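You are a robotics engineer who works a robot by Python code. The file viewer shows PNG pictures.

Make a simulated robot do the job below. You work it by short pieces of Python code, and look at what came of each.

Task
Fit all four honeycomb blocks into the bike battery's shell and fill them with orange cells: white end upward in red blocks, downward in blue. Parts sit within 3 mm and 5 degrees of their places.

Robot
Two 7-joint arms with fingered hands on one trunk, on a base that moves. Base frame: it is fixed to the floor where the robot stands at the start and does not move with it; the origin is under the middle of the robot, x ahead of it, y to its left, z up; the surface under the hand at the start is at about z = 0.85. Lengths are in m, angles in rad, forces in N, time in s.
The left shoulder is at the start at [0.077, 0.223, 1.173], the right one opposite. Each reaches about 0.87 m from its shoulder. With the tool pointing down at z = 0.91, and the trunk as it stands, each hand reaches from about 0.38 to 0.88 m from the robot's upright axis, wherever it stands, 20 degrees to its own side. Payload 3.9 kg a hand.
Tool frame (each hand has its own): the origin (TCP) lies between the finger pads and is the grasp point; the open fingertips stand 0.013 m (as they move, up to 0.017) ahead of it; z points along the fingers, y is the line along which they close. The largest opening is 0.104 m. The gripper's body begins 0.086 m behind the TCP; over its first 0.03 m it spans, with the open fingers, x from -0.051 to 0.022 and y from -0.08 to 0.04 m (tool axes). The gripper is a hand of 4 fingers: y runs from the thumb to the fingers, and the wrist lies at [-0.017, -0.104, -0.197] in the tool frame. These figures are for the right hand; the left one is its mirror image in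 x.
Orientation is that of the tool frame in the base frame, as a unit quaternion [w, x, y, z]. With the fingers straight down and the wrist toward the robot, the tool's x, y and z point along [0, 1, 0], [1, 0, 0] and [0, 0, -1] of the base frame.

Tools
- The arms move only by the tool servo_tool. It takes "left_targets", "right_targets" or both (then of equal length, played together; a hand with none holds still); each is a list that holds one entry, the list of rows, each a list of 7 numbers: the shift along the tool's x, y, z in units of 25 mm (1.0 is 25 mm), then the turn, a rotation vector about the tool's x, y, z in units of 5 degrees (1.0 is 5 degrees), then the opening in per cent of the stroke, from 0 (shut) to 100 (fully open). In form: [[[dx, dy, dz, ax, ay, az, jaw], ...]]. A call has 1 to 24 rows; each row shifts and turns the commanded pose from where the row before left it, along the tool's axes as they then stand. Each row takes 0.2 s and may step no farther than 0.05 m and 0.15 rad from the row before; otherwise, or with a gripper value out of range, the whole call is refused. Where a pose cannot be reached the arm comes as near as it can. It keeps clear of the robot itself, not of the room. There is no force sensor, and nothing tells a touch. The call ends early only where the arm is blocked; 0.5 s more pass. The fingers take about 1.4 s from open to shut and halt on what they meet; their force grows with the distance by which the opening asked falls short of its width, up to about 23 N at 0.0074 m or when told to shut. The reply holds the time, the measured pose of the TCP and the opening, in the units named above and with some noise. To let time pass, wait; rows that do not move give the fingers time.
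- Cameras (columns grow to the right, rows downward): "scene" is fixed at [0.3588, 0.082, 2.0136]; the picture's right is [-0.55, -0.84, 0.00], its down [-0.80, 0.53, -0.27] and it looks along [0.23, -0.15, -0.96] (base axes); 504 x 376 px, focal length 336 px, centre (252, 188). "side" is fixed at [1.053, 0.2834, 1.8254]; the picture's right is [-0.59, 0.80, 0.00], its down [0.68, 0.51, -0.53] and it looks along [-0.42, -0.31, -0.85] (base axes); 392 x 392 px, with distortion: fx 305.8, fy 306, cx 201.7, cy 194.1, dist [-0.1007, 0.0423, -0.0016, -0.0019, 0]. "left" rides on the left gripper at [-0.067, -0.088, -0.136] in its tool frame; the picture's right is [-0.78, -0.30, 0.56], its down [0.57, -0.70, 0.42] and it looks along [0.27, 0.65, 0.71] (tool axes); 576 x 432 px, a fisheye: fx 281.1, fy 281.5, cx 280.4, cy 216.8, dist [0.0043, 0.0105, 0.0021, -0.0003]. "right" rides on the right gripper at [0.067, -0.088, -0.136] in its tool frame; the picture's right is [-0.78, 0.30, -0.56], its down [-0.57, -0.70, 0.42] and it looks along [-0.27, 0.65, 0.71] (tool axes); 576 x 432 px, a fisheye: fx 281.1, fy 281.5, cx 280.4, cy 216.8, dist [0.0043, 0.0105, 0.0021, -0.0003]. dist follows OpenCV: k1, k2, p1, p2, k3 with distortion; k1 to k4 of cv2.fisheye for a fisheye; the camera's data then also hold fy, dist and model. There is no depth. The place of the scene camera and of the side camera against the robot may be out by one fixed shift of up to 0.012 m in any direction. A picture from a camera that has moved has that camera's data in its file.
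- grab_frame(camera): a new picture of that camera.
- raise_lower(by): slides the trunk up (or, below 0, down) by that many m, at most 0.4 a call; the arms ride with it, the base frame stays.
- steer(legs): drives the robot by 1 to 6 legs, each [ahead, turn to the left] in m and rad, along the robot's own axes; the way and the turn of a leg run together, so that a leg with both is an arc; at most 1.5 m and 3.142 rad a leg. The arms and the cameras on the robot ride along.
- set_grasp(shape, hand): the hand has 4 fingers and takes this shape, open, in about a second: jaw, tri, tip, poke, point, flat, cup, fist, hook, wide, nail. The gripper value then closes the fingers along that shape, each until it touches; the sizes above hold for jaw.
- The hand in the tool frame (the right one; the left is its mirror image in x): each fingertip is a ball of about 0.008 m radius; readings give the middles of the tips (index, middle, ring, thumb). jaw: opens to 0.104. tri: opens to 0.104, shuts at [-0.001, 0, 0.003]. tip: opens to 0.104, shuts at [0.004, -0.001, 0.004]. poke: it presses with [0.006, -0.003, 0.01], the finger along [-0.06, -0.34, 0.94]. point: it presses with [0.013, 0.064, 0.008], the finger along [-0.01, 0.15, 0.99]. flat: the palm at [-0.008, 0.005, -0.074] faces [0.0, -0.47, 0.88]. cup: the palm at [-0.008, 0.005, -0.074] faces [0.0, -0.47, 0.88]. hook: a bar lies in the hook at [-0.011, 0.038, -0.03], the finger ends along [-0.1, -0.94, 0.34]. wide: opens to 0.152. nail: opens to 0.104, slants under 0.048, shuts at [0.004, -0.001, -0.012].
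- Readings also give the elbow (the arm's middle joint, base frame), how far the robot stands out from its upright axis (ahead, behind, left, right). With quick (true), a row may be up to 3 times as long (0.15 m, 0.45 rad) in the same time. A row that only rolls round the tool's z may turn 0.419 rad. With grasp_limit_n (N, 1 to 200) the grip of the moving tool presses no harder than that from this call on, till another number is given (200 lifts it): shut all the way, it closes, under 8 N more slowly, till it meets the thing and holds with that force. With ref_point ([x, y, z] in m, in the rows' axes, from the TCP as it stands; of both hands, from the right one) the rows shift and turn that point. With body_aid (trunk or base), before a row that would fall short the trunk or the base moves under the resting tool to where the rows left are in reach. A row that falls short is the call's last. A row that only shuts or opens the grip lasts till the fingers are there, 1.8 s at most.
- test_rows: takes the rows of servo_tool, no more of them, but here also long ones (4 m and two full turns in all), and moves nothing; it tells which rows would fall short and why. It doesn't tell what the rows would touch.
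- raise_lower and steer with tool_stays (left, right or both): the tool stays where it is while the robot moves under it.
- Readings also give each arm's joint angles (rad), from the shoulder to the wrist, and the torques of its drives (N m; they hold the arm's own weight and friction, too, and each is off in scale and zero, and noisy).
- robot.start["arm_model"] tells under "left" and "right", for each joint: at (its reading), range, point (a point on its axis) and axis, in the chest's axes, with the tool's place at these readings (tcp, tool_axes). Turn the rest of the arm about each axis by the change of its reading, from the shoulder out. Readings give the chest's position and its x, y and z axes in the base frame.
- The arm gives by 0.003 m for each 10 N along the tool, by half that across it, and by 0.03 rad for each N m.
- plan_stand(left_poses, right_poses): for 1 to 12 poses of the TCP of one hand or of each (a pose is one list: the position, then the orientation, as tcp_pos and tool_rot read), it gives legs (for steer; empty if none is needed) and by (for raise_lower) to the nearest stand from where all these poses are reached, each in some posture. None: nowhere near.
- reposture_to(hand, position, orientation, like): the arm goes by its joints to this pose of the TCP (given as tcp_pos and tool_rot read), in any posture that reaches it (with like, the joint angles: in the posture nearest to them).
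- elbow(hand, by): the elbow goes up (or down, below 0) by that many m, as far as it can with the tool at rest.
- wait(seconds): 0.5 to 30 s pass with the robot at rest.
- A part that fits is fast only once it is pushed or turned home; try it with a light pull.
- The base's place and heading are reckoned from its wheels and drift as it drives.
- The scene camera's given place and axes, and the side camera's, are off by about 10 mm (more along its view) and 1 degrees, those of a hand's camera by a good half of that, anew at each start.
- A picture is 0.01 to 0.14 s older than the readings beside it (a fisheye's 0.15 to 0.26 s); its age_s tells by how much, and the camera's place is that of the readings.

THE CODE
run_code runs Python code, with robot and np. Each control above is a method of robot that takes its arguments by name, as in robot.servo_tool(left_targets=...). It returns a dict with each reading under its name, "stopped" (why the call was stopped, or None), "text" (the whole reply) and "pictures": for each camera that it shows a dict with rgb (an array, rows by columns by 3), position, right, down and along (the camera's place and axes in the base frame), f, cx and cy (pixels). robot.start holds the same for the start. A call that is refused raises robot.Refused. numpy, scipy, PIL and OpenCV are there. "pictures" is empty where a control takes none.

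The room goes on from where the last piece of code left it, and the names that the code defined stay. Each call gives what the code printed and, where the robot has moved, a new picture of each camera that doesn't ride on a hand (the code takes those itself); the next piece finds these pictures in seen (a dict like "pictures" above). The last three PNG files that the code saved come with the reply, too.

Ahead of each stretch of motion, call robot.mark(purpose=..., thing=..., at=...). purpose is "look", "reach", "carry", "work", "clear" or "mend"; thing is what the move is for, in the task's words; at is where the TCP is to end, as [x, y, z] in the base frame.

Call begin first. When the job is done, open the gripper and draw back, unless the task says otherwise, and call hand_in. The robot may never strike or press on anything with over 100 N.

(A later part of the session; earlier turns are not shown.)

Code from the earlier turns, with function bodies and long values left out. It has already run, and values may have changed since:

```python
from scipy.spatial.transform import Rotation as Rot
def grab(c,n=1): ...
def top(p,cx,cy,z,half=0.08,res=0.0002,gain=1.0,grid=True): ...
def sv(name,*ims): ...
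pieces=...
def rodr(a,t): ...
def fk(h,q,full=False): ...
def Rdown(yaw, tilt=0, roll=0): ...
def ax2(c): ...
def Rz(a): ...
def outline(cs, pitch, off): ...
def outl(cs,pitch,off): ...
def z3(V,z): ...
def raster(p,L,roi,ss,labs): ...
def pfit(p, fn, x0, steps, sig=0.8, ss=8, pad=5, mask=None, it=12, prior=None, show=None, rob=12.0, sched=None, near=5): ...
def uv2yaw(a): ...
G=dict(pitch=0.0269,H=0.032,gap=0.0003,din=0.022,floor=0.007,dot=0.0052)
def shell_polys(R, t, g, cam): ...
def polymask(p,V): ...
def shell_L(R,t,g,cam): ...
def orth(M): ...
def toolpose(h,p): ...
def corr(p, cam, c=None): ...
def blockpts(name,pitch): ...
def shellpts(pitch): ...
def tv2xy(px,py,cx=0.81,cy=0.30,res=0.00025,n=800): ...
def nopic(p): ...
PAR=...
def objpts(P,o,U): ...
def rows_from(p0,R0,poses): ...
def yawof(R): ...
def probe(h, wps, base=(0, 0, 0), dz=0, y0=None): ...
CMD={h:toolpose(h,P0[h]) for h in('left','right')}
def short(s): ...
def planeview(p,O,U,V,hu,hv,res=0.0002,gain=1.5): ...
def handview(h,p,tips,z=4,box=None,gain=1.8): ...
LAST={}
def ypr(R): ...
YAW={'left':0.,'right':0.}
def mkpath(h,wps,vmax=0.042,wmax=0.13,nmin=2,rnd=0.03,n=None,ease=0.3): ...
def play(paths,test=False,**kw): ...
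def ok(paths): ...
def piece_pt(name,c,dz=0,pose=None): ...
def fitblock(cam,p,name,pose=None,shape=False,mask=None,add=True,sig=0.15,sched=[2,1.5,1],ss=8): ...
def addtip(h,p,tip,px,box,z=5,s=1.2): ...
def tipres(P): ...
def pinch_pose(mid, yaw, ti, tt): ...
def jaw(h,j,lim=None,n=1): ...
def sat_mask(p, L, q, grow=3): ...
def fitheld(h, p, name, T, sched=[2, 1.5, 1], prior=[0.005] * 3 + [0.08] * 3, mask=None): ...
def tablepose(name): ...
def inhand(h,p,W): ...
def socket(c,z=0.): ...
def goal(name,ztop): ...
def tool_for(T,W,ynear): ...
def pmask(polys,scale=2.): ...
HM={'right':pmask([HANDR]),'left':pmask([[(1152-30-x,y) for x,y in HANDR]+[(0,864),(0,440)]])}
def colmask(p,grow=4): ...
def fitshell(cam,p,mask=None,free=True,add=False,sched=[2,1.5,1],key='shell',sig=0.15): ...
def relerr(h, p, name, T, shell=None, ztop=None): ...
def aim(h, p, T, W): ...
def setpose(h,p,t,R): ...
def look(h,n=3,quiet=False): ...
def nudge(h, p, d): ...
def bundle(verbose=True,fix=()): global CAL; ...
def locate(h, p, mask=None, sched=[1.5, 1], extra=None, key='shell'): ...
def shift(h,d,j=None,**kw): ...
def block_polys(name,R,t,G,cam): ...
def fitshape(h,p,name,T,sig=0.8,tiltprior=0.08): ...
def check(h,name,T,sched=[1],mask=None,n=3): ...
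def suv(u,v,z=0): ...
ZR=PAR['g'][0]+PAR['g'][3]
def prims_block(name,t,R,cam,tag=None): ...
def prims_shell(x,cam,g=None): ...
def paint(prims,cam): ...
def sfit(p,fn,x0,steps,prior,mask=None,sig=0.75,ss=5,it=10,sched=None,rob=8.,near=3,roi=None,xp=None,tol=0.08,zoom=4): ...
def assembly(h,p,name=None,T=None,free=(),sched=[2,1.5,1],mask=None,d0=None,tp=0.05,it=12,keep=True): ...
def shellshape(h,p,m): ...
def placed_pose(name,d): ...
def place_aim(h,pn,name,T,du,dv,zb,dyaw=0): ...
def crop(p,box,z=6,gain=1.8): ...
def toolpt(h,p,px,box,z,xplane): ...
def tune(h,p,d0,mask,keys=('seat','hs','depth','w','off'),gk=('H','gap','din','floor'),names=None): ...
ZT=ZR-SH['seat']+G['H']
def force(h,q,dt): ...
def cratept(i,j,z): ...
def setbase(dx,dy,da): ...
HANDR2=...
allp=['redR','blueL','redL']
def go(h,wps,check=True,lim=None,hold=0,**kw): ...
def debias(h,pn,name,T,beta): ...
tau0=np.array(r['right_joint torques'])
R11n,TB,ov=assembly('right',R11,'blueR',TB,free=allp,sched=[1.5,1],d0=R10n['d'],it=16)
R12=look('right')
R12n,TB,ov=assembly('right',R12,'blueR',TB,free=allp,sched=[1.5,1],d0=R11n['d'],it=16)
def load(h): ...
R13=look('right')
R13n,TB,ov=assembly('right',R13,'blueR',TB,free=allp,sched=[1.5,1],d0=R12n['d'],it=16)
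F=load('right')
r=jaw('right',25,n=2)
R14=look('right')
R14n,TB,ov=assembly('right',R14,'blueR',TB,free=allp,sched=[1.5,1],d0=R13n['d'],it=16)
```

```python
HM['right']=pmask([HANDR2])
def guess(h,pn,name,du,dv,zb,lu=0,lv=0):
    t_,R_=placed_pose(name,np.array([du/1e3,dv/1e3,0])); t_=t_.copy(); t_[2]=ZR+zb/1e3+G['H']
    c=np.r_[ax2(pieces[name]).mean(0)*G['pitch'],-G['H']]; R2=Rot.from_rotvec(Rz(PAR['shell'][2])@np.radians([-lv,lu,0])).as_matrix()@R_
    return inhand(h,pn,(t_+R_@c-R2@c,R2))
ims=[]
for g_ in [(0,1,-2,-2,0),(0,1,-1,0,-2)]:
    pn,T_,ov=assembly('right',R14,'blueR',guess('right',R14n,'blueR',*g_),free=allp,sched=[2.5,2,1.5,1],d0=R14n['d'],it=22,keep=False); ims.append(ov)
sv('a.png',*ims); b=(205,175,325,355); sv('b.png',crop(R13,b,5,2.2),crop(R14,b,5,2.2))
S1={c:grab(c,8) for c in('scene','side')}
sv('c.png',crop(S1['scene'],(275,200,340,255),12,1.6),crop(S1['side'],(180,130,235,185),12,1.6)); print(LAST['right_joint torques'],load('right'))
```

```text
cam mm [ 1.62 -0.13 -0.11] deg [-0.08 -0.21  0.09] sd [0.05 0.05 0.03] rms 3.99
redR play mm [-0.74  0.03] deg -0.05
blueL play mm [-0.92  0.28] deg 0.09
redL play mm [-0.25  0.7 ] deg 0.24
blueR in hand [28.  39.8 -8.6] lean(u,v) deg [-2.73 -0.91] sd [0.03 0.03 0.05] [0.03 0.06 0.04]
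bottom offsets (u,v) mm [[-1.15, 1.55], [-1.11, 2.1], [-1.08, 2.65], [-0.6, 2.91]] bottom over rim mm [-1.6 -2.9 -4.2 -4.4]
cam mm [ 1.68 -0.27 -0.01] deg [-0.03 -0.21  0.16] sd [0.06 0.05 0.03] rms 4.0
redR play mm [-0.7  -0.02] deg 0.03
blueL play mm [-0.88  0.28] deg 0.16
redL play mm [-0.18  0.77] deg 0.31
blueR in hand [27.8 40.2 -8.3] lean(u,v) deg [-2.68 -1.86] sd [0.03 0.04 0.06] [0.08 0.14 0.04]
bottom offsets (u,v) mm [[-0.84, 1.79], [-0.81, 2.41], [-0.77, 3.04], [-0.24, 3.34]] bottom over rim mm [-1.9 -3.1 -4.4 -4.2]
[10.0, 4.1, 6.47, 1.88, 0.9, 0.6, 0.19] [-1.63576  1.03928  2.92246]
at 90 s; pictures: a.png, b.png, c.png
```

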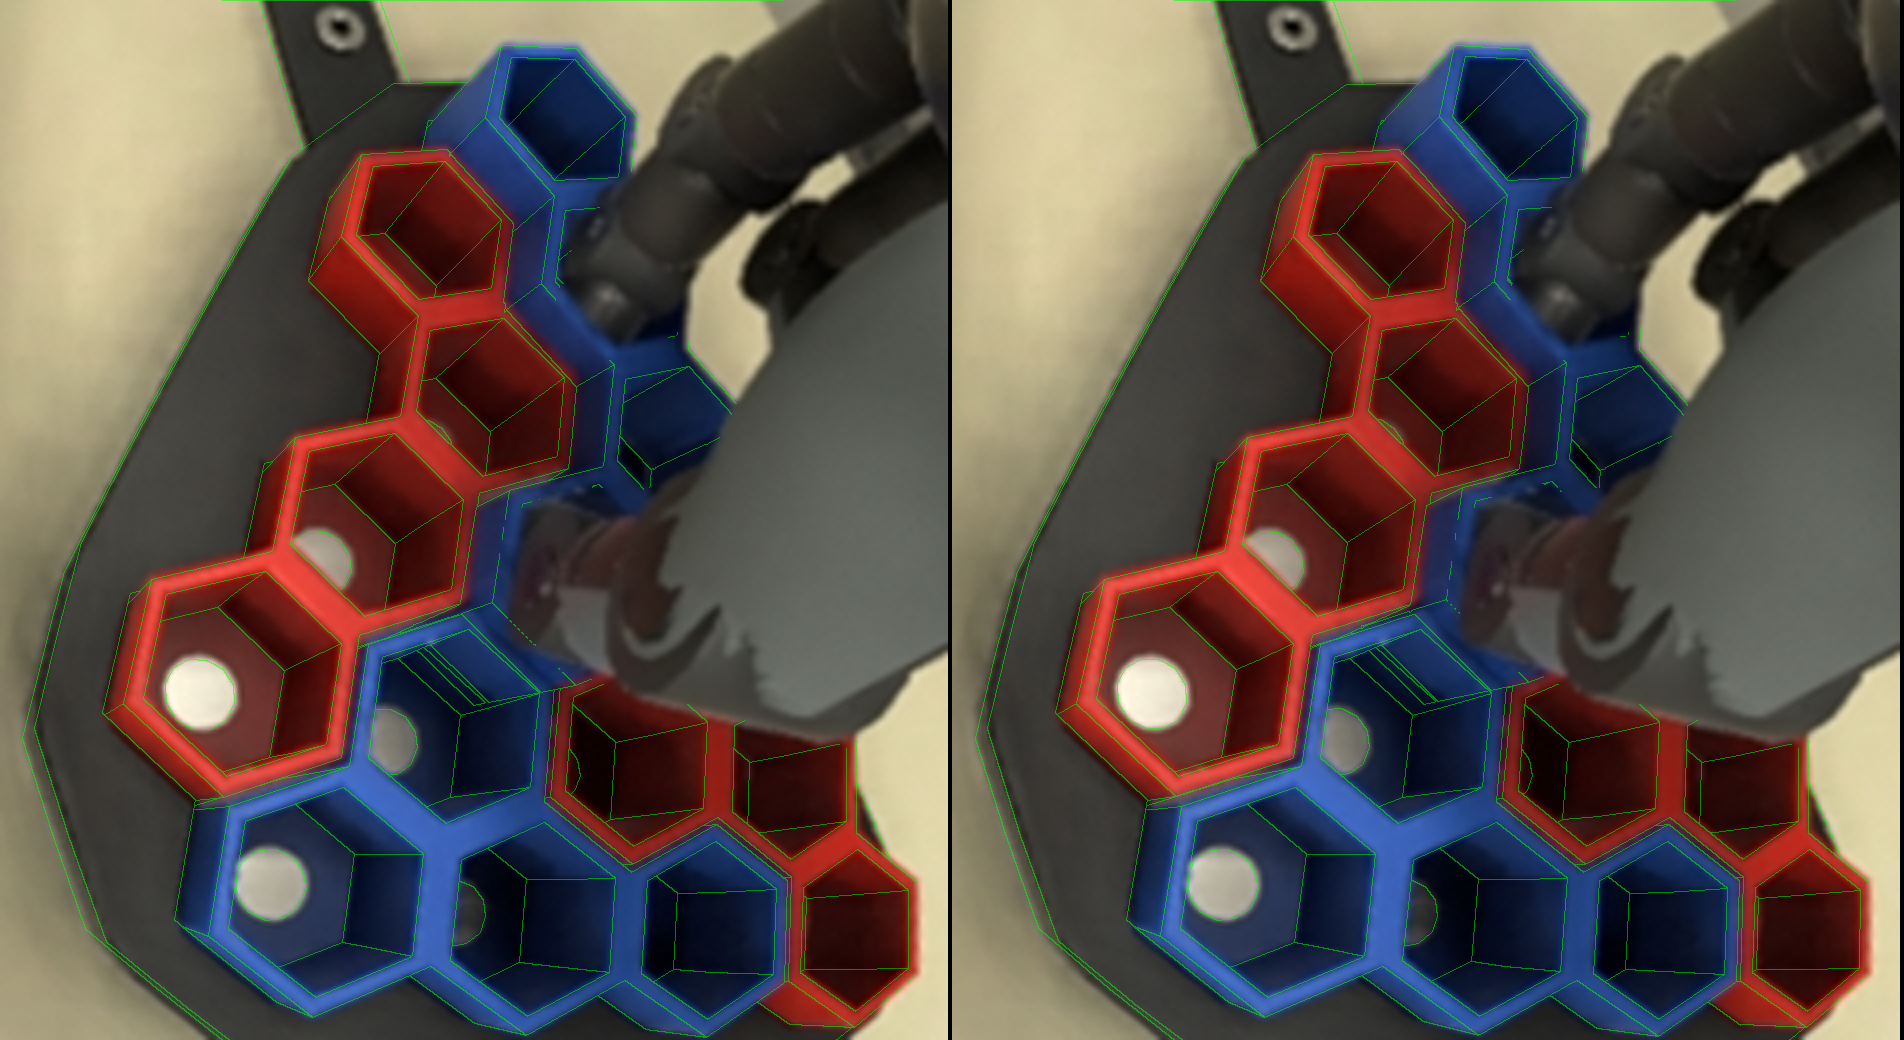

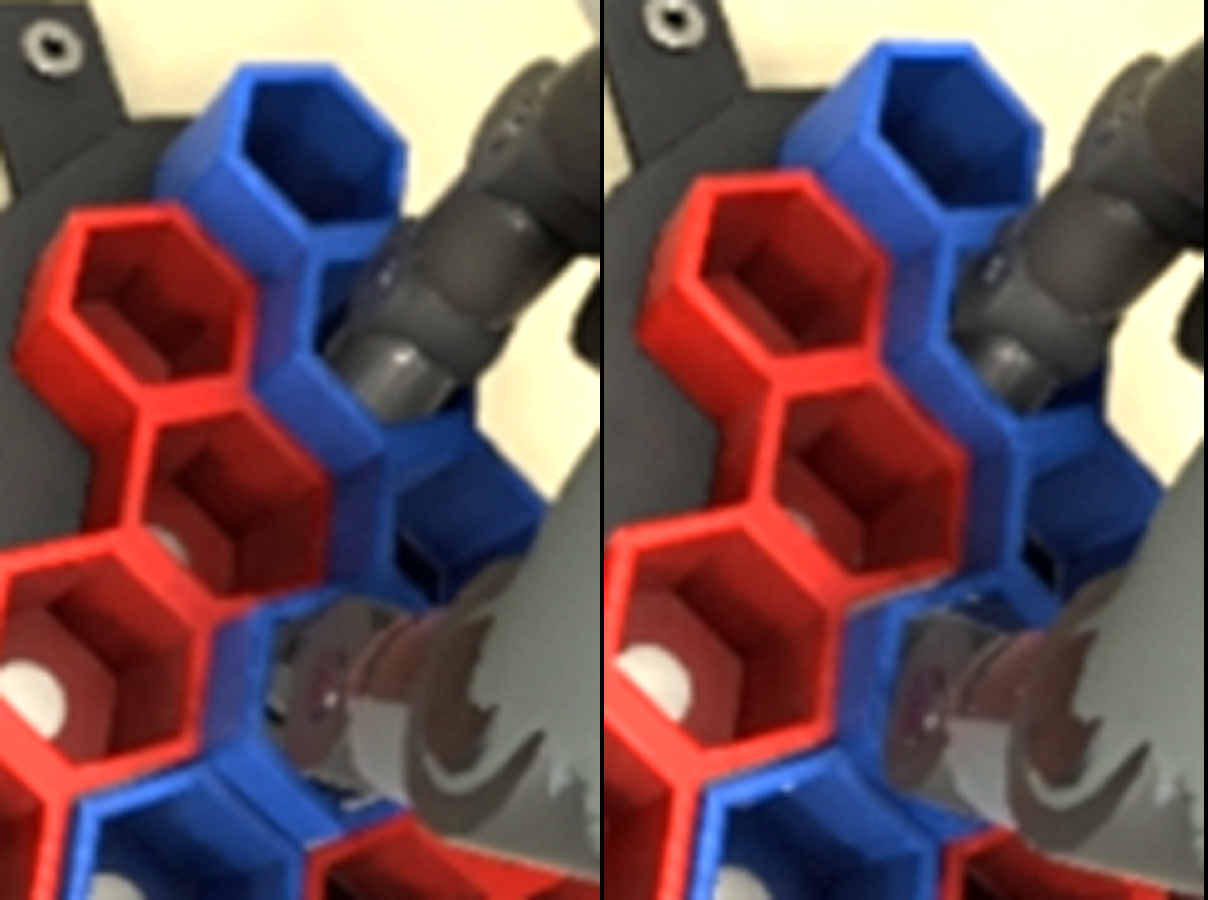

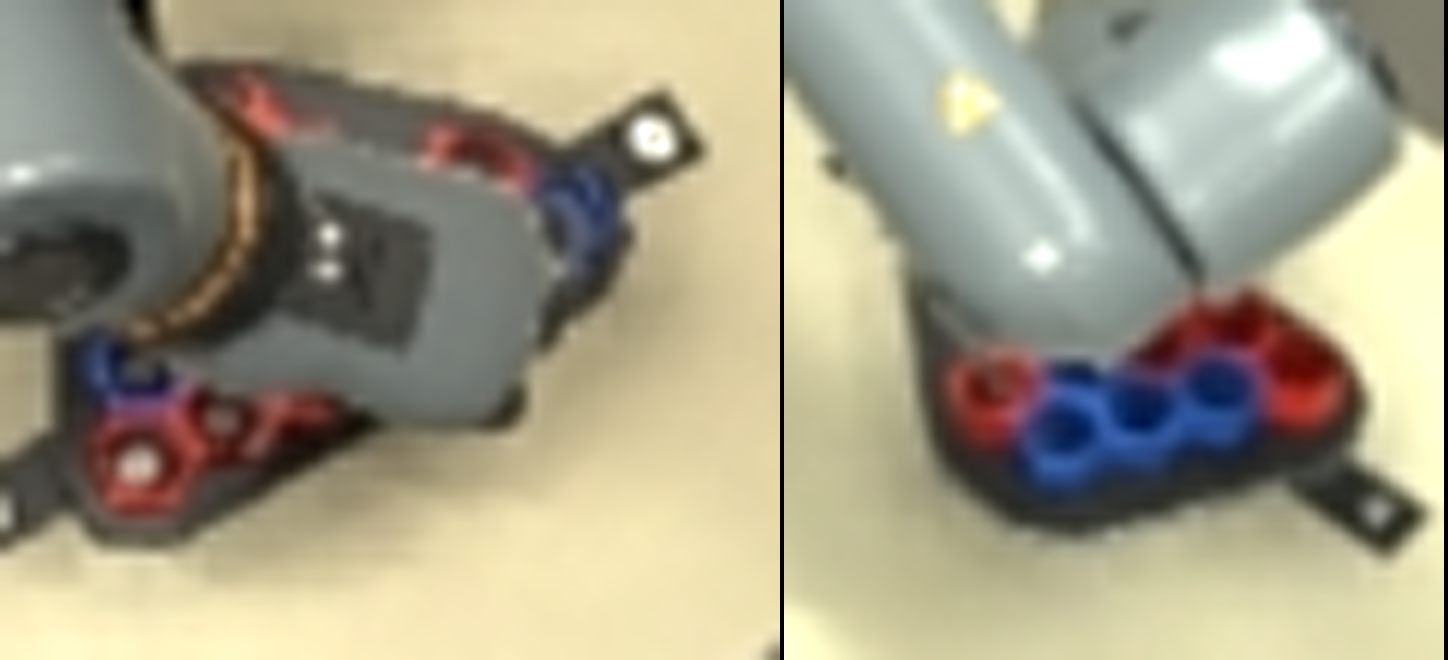

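```python
robot.mark(purpose='mend',thing='last blue honeycomb block, caught on the rim',at=[float(v) for v in CMD['right'][0]])
p0=CMD['right'][0]; e0=Rot.from_matrix(Rdown(YAW['right']).T@CMD['right'][1]).as_rotvec()
r=go('right',[(p0+suv(-0.5,-1.7,0.5),YAW['right']-2.0,25,e0)],n=3,hold=2); print(load('right'))
R15=look('right'); sv('b.png',crop(R14,b,5,2.2),crop(R15,b,5,2.2))
```

```text
[0.66599 4.84009 4.48442]
right cmd [ 0.4054 -0.1632  0.8839] meas-cmd mm [ 5.9 -1.9  0.9] read-cmd [ 4.5 -0.7 -0.4] deg [-0.05  0.54 -0.58] w 0.0248 tips [[0.0082, 0.0163, 0.0048], [-0.0005, -0.0211, 0.0023]]
at 92 s; pictures: scene, side, b.png
```

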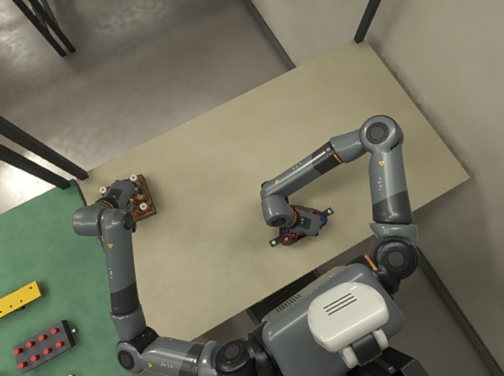

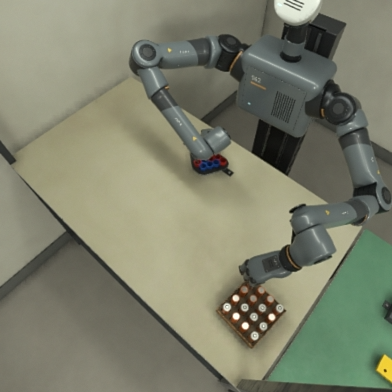

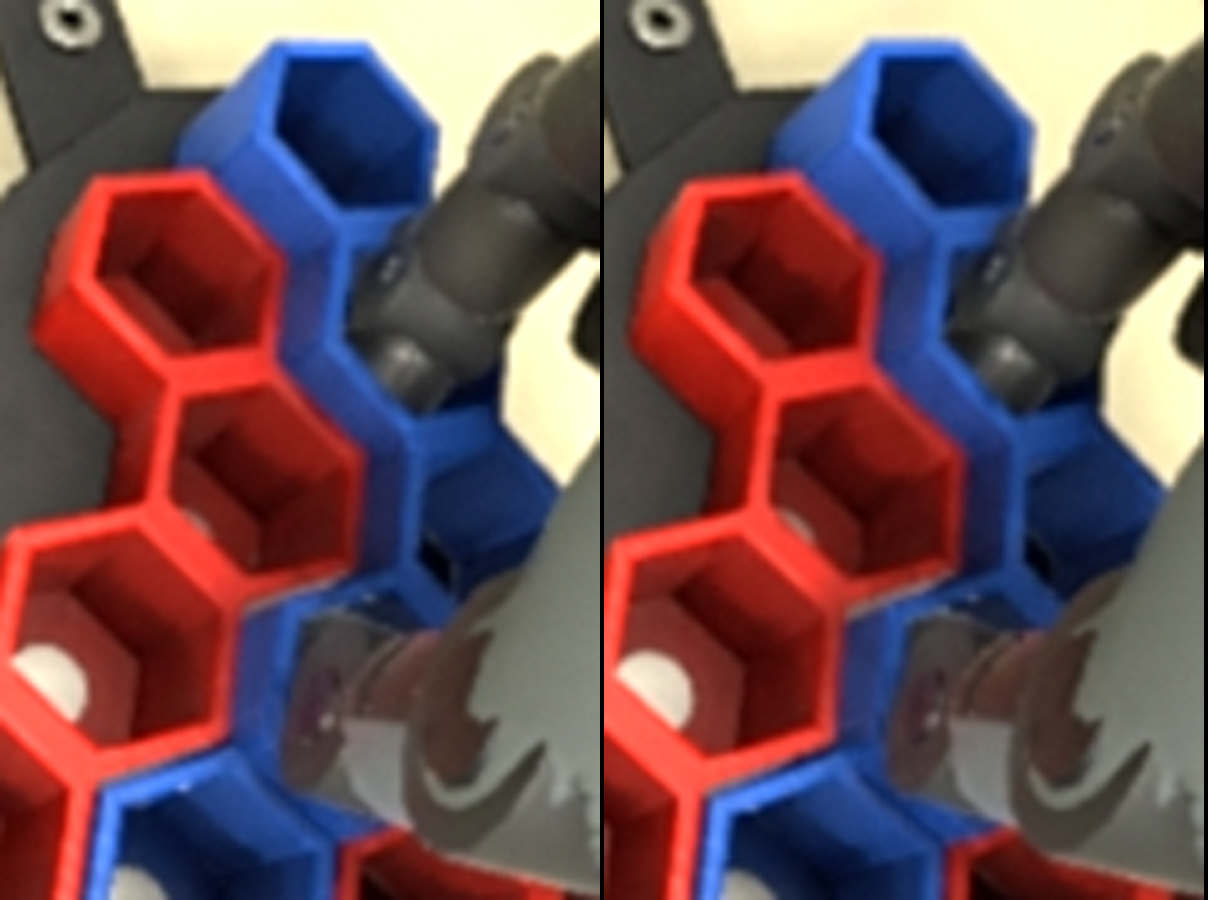

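```python
p0=CMD['right'][0]
r=go('right',[(p0+suv(0.3,1.5,3.0),YAW['right']+2.0,25,e0),(p0+suv(-0.3,2.6,5.0),YAW['right']+2.8,25,e0)],n=4,hold=2,rnd=0.001); print(load('right'))
R16=look('right'); sv('b.png',crop(R15,b,5,2.2),crop(R16,b,5,2.2))
```

```text
[ 1.28848 -1.04597  2.15228]
right cmd [ 0.408  -0.1631  0.8889] meas-cmd mm [ 5.5 -1.1 -0.1] read-cmd [ 2.3  0.4 -0.7] deg [-0.49  0.27  0.24] w 0.0267 tips [[0.0087, 0.0198, 0.0052], [-0.0005, -0.0227, 0.0021]]
at 93 s; pictures: scene, side, b.png
```

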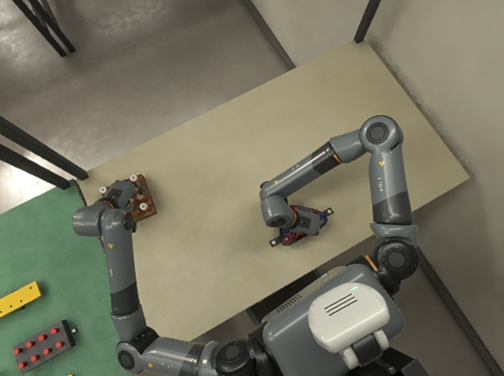

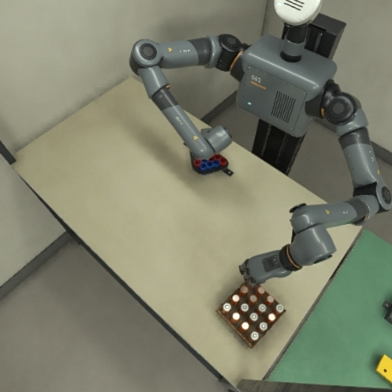

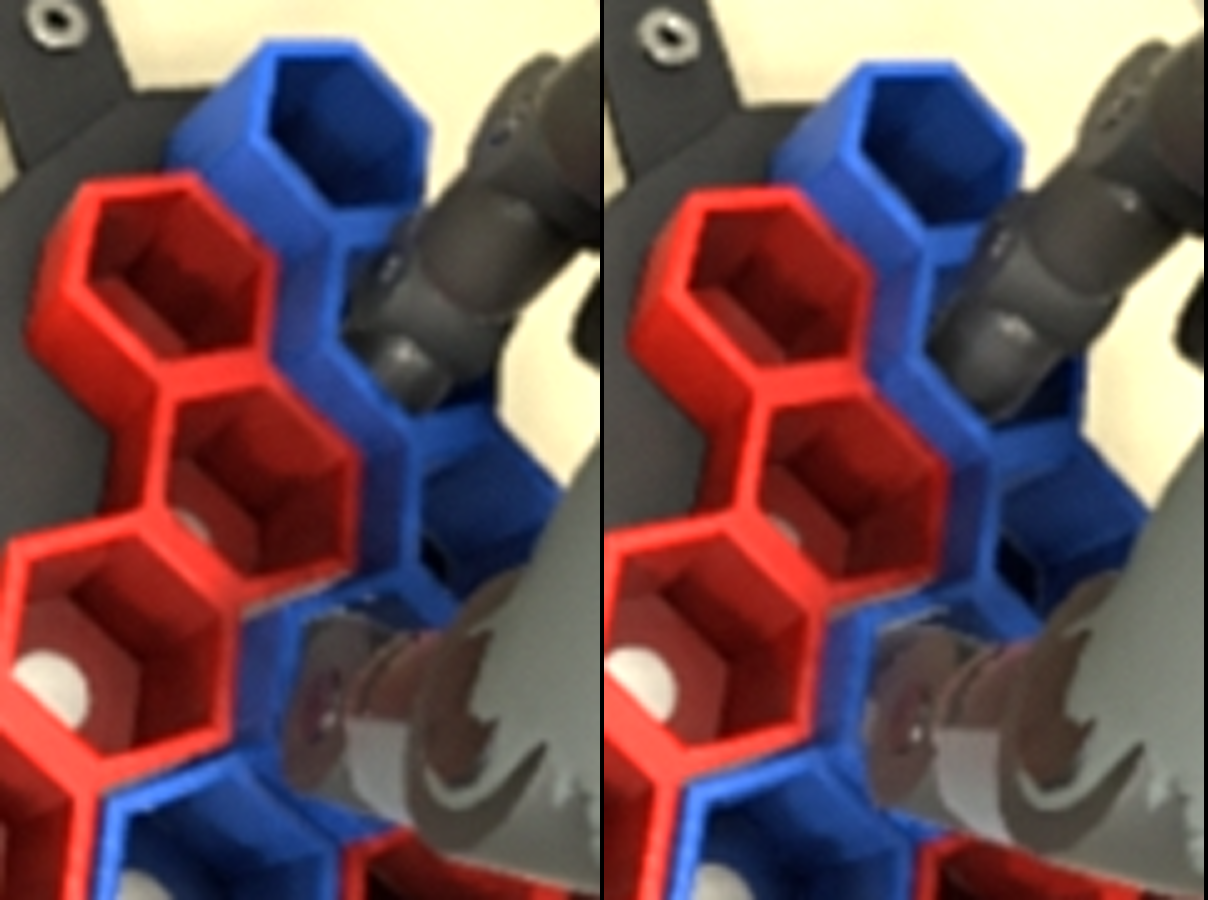

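```python
ims=[]
for g_ in [(0,1,-3,-2,0),(0,1,-3,-2,2)]:
    pn,T_,ov=assembly('right',R16,'blueR',guess('right',R16,'blueR',*g_),free=allp,sched=[2.5,2,1.5,1],d0=R14n['d'],it=22,keep=False); ims.append(ov)
R16n=pn
sv('a.png',ims[0]); sv('b.png',crop(R12,(215,180,285,250),12,2.4),crop(R16,(215,180,285,250),12,2.4))
```

```text
cam mm [ 1.76 -0.7  -0.67] deg [-0.08 -0.08 -0.27] sd [0.05 0.06 0.03] rms 3.99
redR play mm [-0.56  0.37] deg -0.22
blueL play mm [-0.58  0.49] deg -0.13
redL play mm [0.02 0.78] deg 0.09
blueR in hand [27.4 40.2 -3.5] lean(u,v) deg [-3.01  0.15] sd [0.02 0.03 0.04] [0.02 0.07 0.03]
bottom offsets (u,v) mm [[-0.95, 1.37], [-0.91, 1.91], [-0.86, 2.46], [-0.37, 2.73]] bottom over rim mm [-1.7 -3.1 -4.5 -5.3]
cam mm [ 2.22 -0.91 -0.73] deg [-0.11  0.07 -0.45] sd [0.05 0.06 0.04] rms 4.11
redR play mm [-0.47  0.64] deg -0.28
blueL play mm [-0.32  0.78] deg -0.26
redL play mm [0.22 0.81] deg -0.2
blueR in hand [28.6 40.1 -2.9] lean(u,v) deg [-2.21  3.31] sd [0.03 0.03 0.06] [0.07 0.07 0.04]
bottom offsets (u,v) mm [[-0.45, 0.76], [-0.42, 1.38], [-0.39, 1.99], [0.2, 2.25]] bottom over rim mm [-2.1 -3.2 -4.2 -6.1]
at 93 s; pictures: a.png, b.png
```

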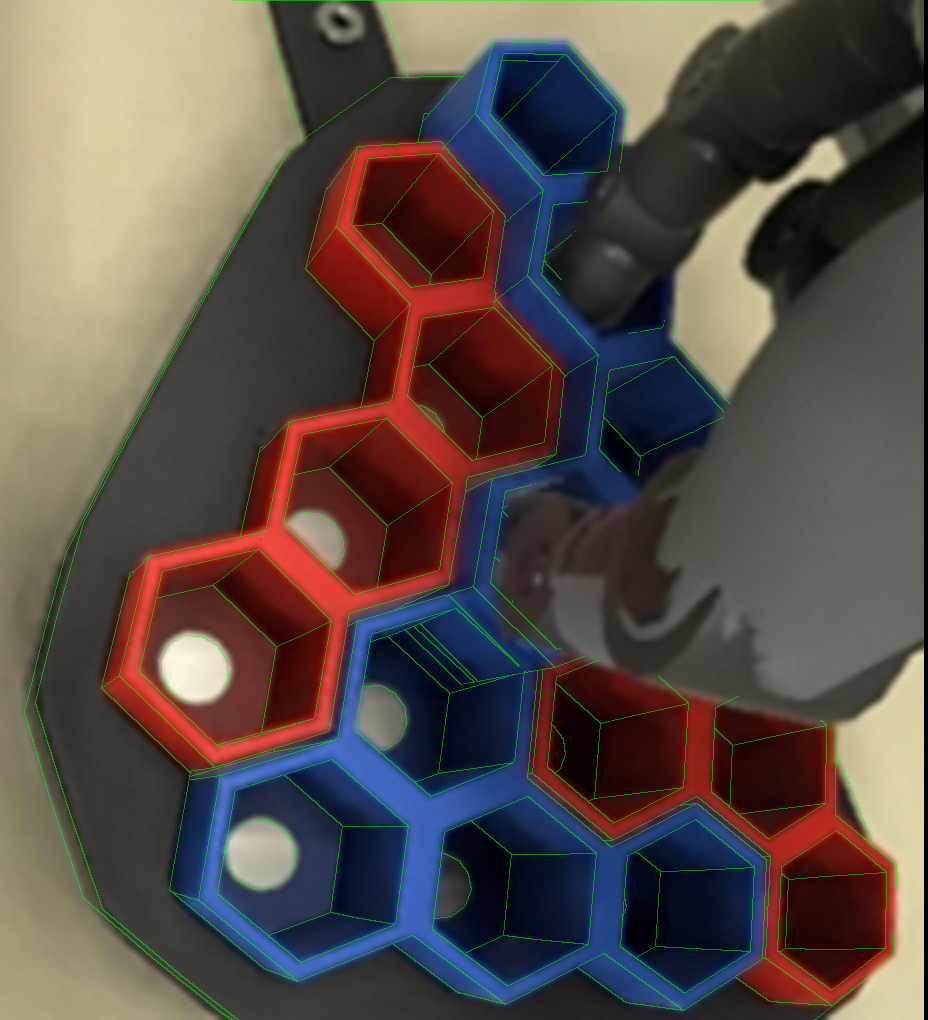

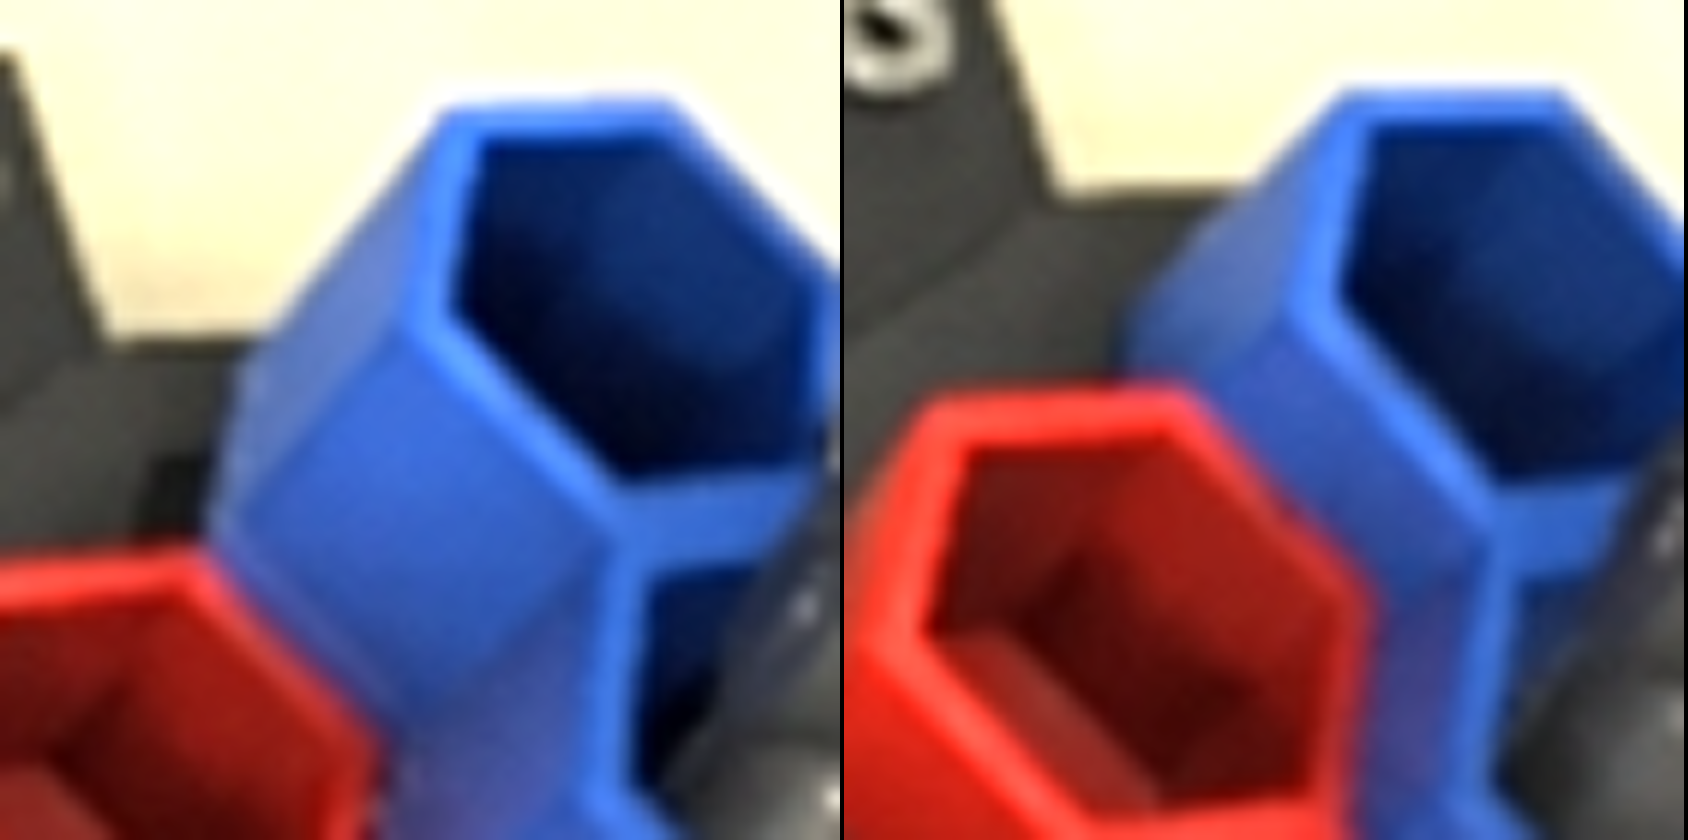

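```python
ti=np.array([0.0088,0.0205,0.0045]); e1=np.radians([5,0,0]); y1=YAW['right']; Rt=Rdown(y1)@Rot.from_rotvec(e1).as_matrix()
offR=np.array([0.0019,-0.0008,-0.0005])
def tipat(du,dv,ztop): return socket((4.5,0),ZR+ztop/1e3+0.007)+suv(du,dv)-Rt@ti-offR
robot.mark(purpose='mend',thing='last blue honeycomb block, cocked in the pocket',at=[float(v) for v in tipat(-0.8,0.3,13.7)])
p0=CMD['right'][0]
r=go('right',[(p0+suv(0,0,17),y1,26,e0),(tipat(-1.5,0.3,28),y1,26,e1)],vmax=0.008,wmax=0.06,rnd=0.004,hold=1); tau0=np.array(r['right_joint torques'])
R17=look('right'); pn,T_,ov=assembly('right',R17,'blueR',guess('right',R17,'blueR',0,1,-4,-2,0),free=allp,sched=[2.5,2,1.5,1],d0=R16n['d'],it=22,keep=False); R17n=pn
t,R=pn['tool']; print('index vs wall',(Rz(PAR['shell'][2]).T@(t+R@R17['tips'][0]-socket((4.5,0),ZR))*1e3).round(1))
sv('a.png',ov,crop(R17,(170,190,350,420),4,2))
```

```text
right cmd [ 0.4052 -0.1772  0.912 ] meas-cmd mm [ 5.5 -1.1 -0.6] read-cmd [ 1.2 -0.1 -1.7] deg [-0.08  0.16  0.08] w 0.0247 tips [[0.0088, 0.0197, 0.0056], [0.0001, -0.0217, 0.0036]]
cam mm [ 0.2   0.44 -1.6 ] deg [ 0.07 -0.44 -0.05] sd [0.06 0.05 0.04] rms 3.7
redR play mm [-0.73 -0.39] deg 0.14
blueL play mm [-0.69 -0.05] deg 0.09
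redL play mm [-0.14  0.22] deg 0.16
blueR in hand [20.  30.8 11.6] lean(u,v) deg [-3.13 -1.1 ] sd [0.03 0.04 0.06] [0.1  0.11 0.05]
bottom offsets (u,v) mm [[-0.2, 1.53], [-0.16, 1.89], [-0.11, 2.24], [0.19, 2.41]] bottom over rim mm [-1.6 -3.  -4.5 -4.8]
index vs wall [-3.5 -0.1 32.5]
at 95 s; pictures: scene, side, a.png
```

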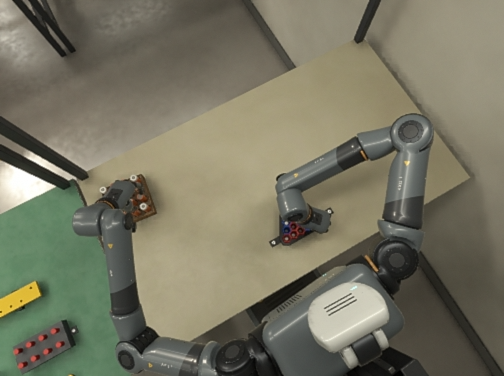

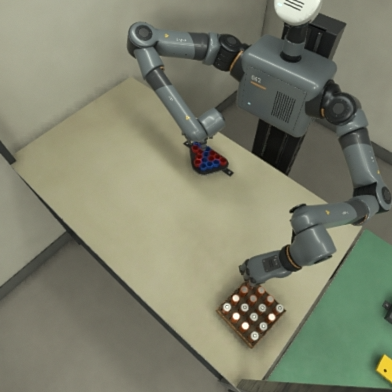

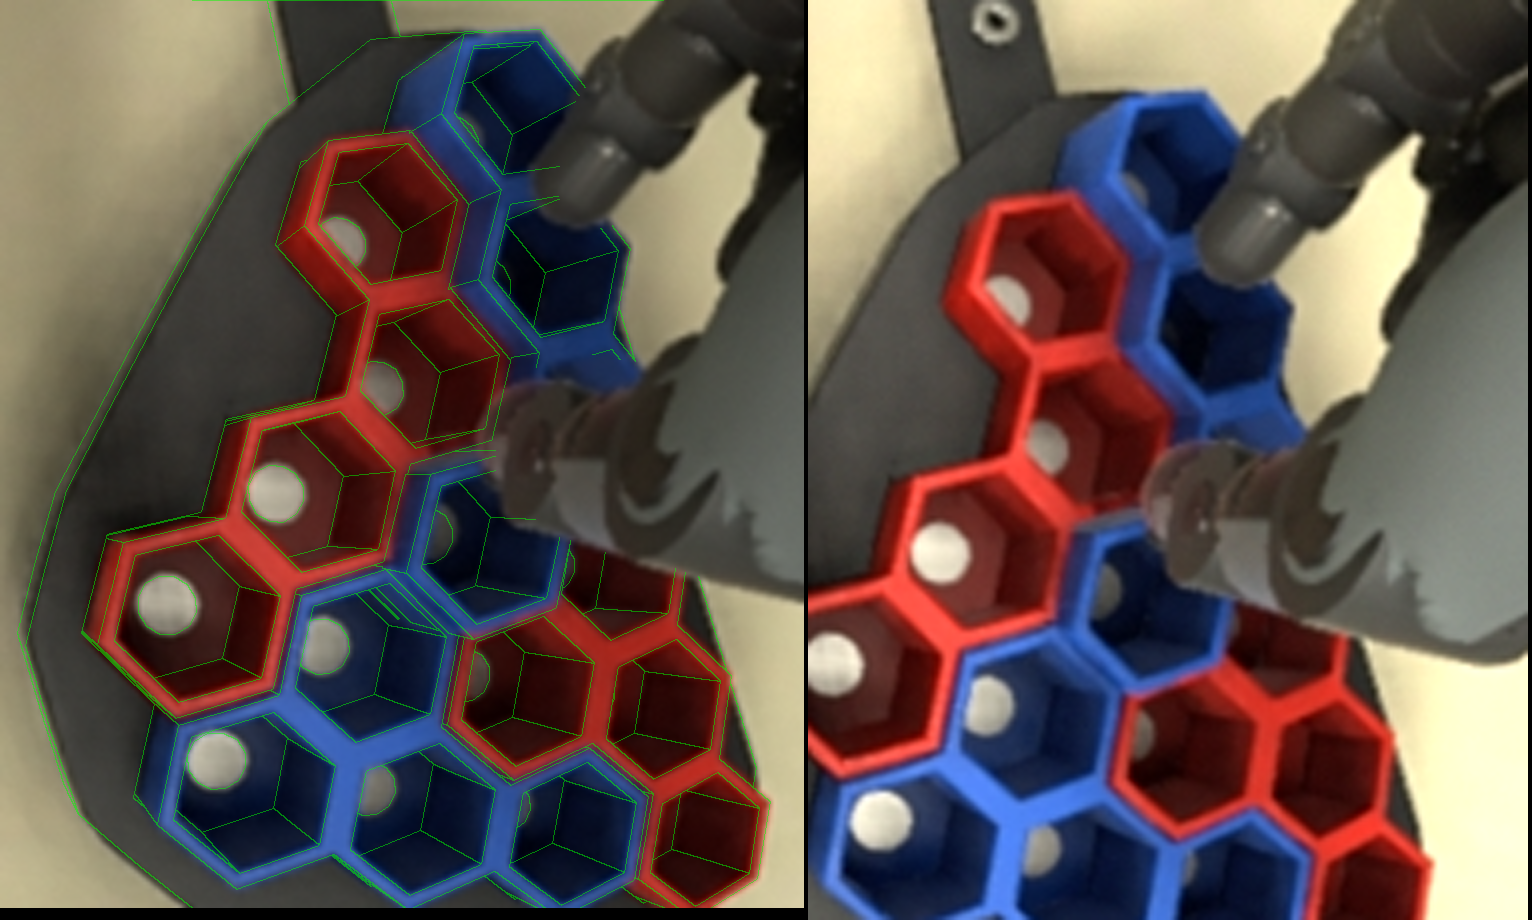

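```python
p0=CMD['right'][0]
r=go('right',[(p0+suv(2.2,0.3,0),y1,26,e1),(p0+suv(2.2,0.3,-5.5),y1,26,e1)],vmax=0.002,rnd=0.001,hold=1); print(load('right'))
R18=look('right'); sv('a.png',crop(R17,(170,190,350,420),4,2),crop(R18,(170,190,350,420),4,2))
```

```text
[0.87116 0.02291 7.52153]
right cmd [ 0.4053 -0.1794  0.9065] meas-cmd mm [ 2.5 -0.4  1.8] read-cmd [ 1.8 -0.7  0. ] deg [-0.39  0.34  0.21] w 0.0295 tips [[0.0086, 0.0199, 0.0029], [0.0001, -0.0217, 0.0036]]
at 97 s; pictures: scene, side, a.png
```

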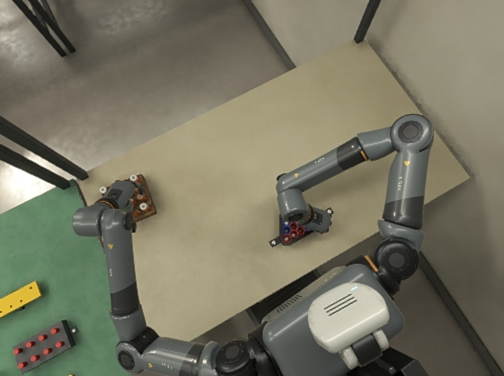

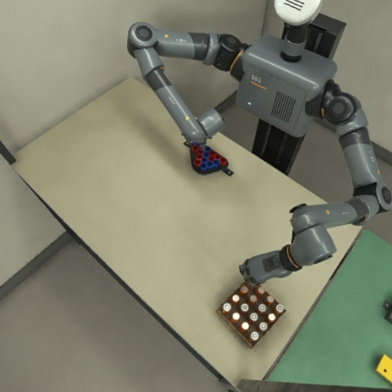

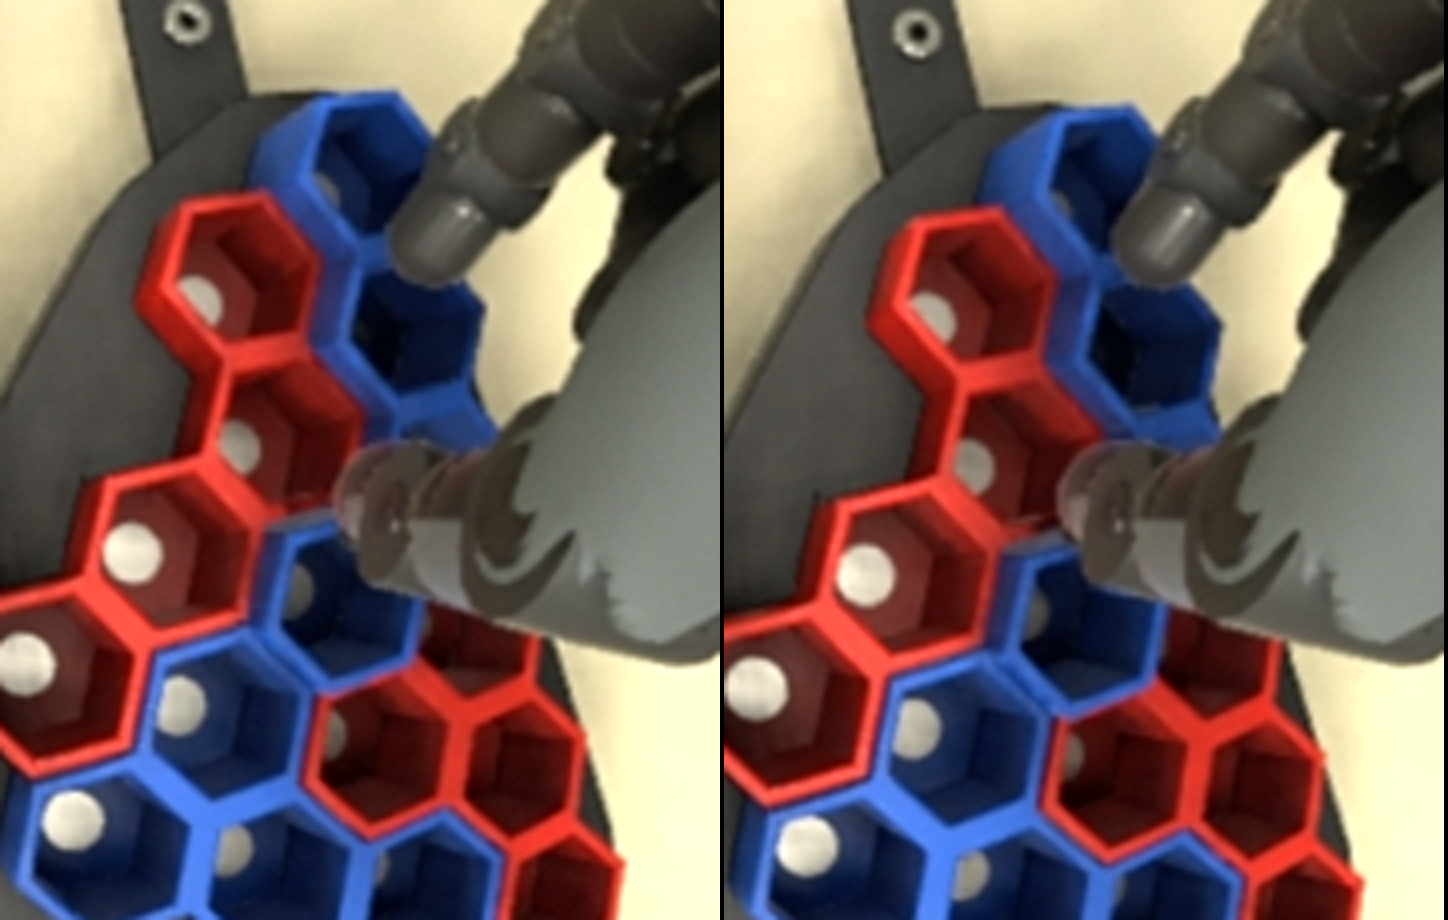

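```python
HANDR3=[(1152,440),(1090,480),(930,350),(760,285),(700,315),(620,372),(595,415),(558,440),(530,495),(540,522),(575,525),(615,495),(640,490),(650,520),(622,572),(585,595),(535,592),(502,615),(505,660),(545,685),(690,720),(840,620),(990,800),(1000,864),(1152,864)]
HM['right']=pmask([HANDR3]); ims=[]
for p_,d_ in ((R17,R17n['d']),(R18,R17n['d']+[0,0,0.002,0,0,0])):
    pn,T_,ov=assembly('right',p_,'blueR',guess('right',nudge('right',p_,d_),'blueR',0,1.5,-3.5,-3,-1.5),free=allp,sched=[2,1.5,1],d0=d_,it=24,keep=False); ims.append(ov)
R18n=pn; sv('a.png',*ims)
sv('b.png',top(corr(R17n,'right'),0.41,-0.17,ZT,0.075,0.00018,2.0),top(corr(R18n,'right'),0.41,-0.17,ZT,0.075,0.00018,2.0))
```

```text
cam mm [ 0.63  0.2  -1.68] deg [ 0.21 -0.29 -0.09] sd [0.07 0.05 0.04] rms 3.6
redR play mm [-0.86 -0.37] deg 0.1
blueL play mm [-0.74  0.06] deg 0.0
redL play mm [-0.21  0.34] deg 0.15
blueR in hand [19.9 30.8 11.7] lean(u,v) deg [-3.03  0.28] sd [0.03 0.04 0.07] [0.1  0.1  0.05]
bottom offsets (u,v) mm [[-0.37, 0.86], [-0.33, 1.14], [-0.29, 1.41], [-0.03, 1.54]] bottom over rim mm [-1.8 -3.3 -4.7 -5.5]
cam mm [-0.13 -0.19  1.29] deg [-0.18 -0.38 -0.04] sd [0.07 0.06 0.04] rms 3.61
redR play mm [-1.04 -0.4 ] deg 0.09
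blueL play mm [-1.06  0.05] deg 0.15
redL play mm [-0.39  0.39] deg 0.25
blueR in hand [17.2 28.2 10.1] lean(u,v) deg [-2.92  0.27] sd [0.04 0.04 0.08] [0.04 0.11 0.06]
bottom offsets (u,v) mm [[-0.59, 0.42], [-0.55, 0.7], [-0.52, 0.98], [-0.25, 1.12]] bottom over rim mm [-2.2 -3.5 -4.9 -5.7]
at 97 s; pictures: a.png, b.png
```

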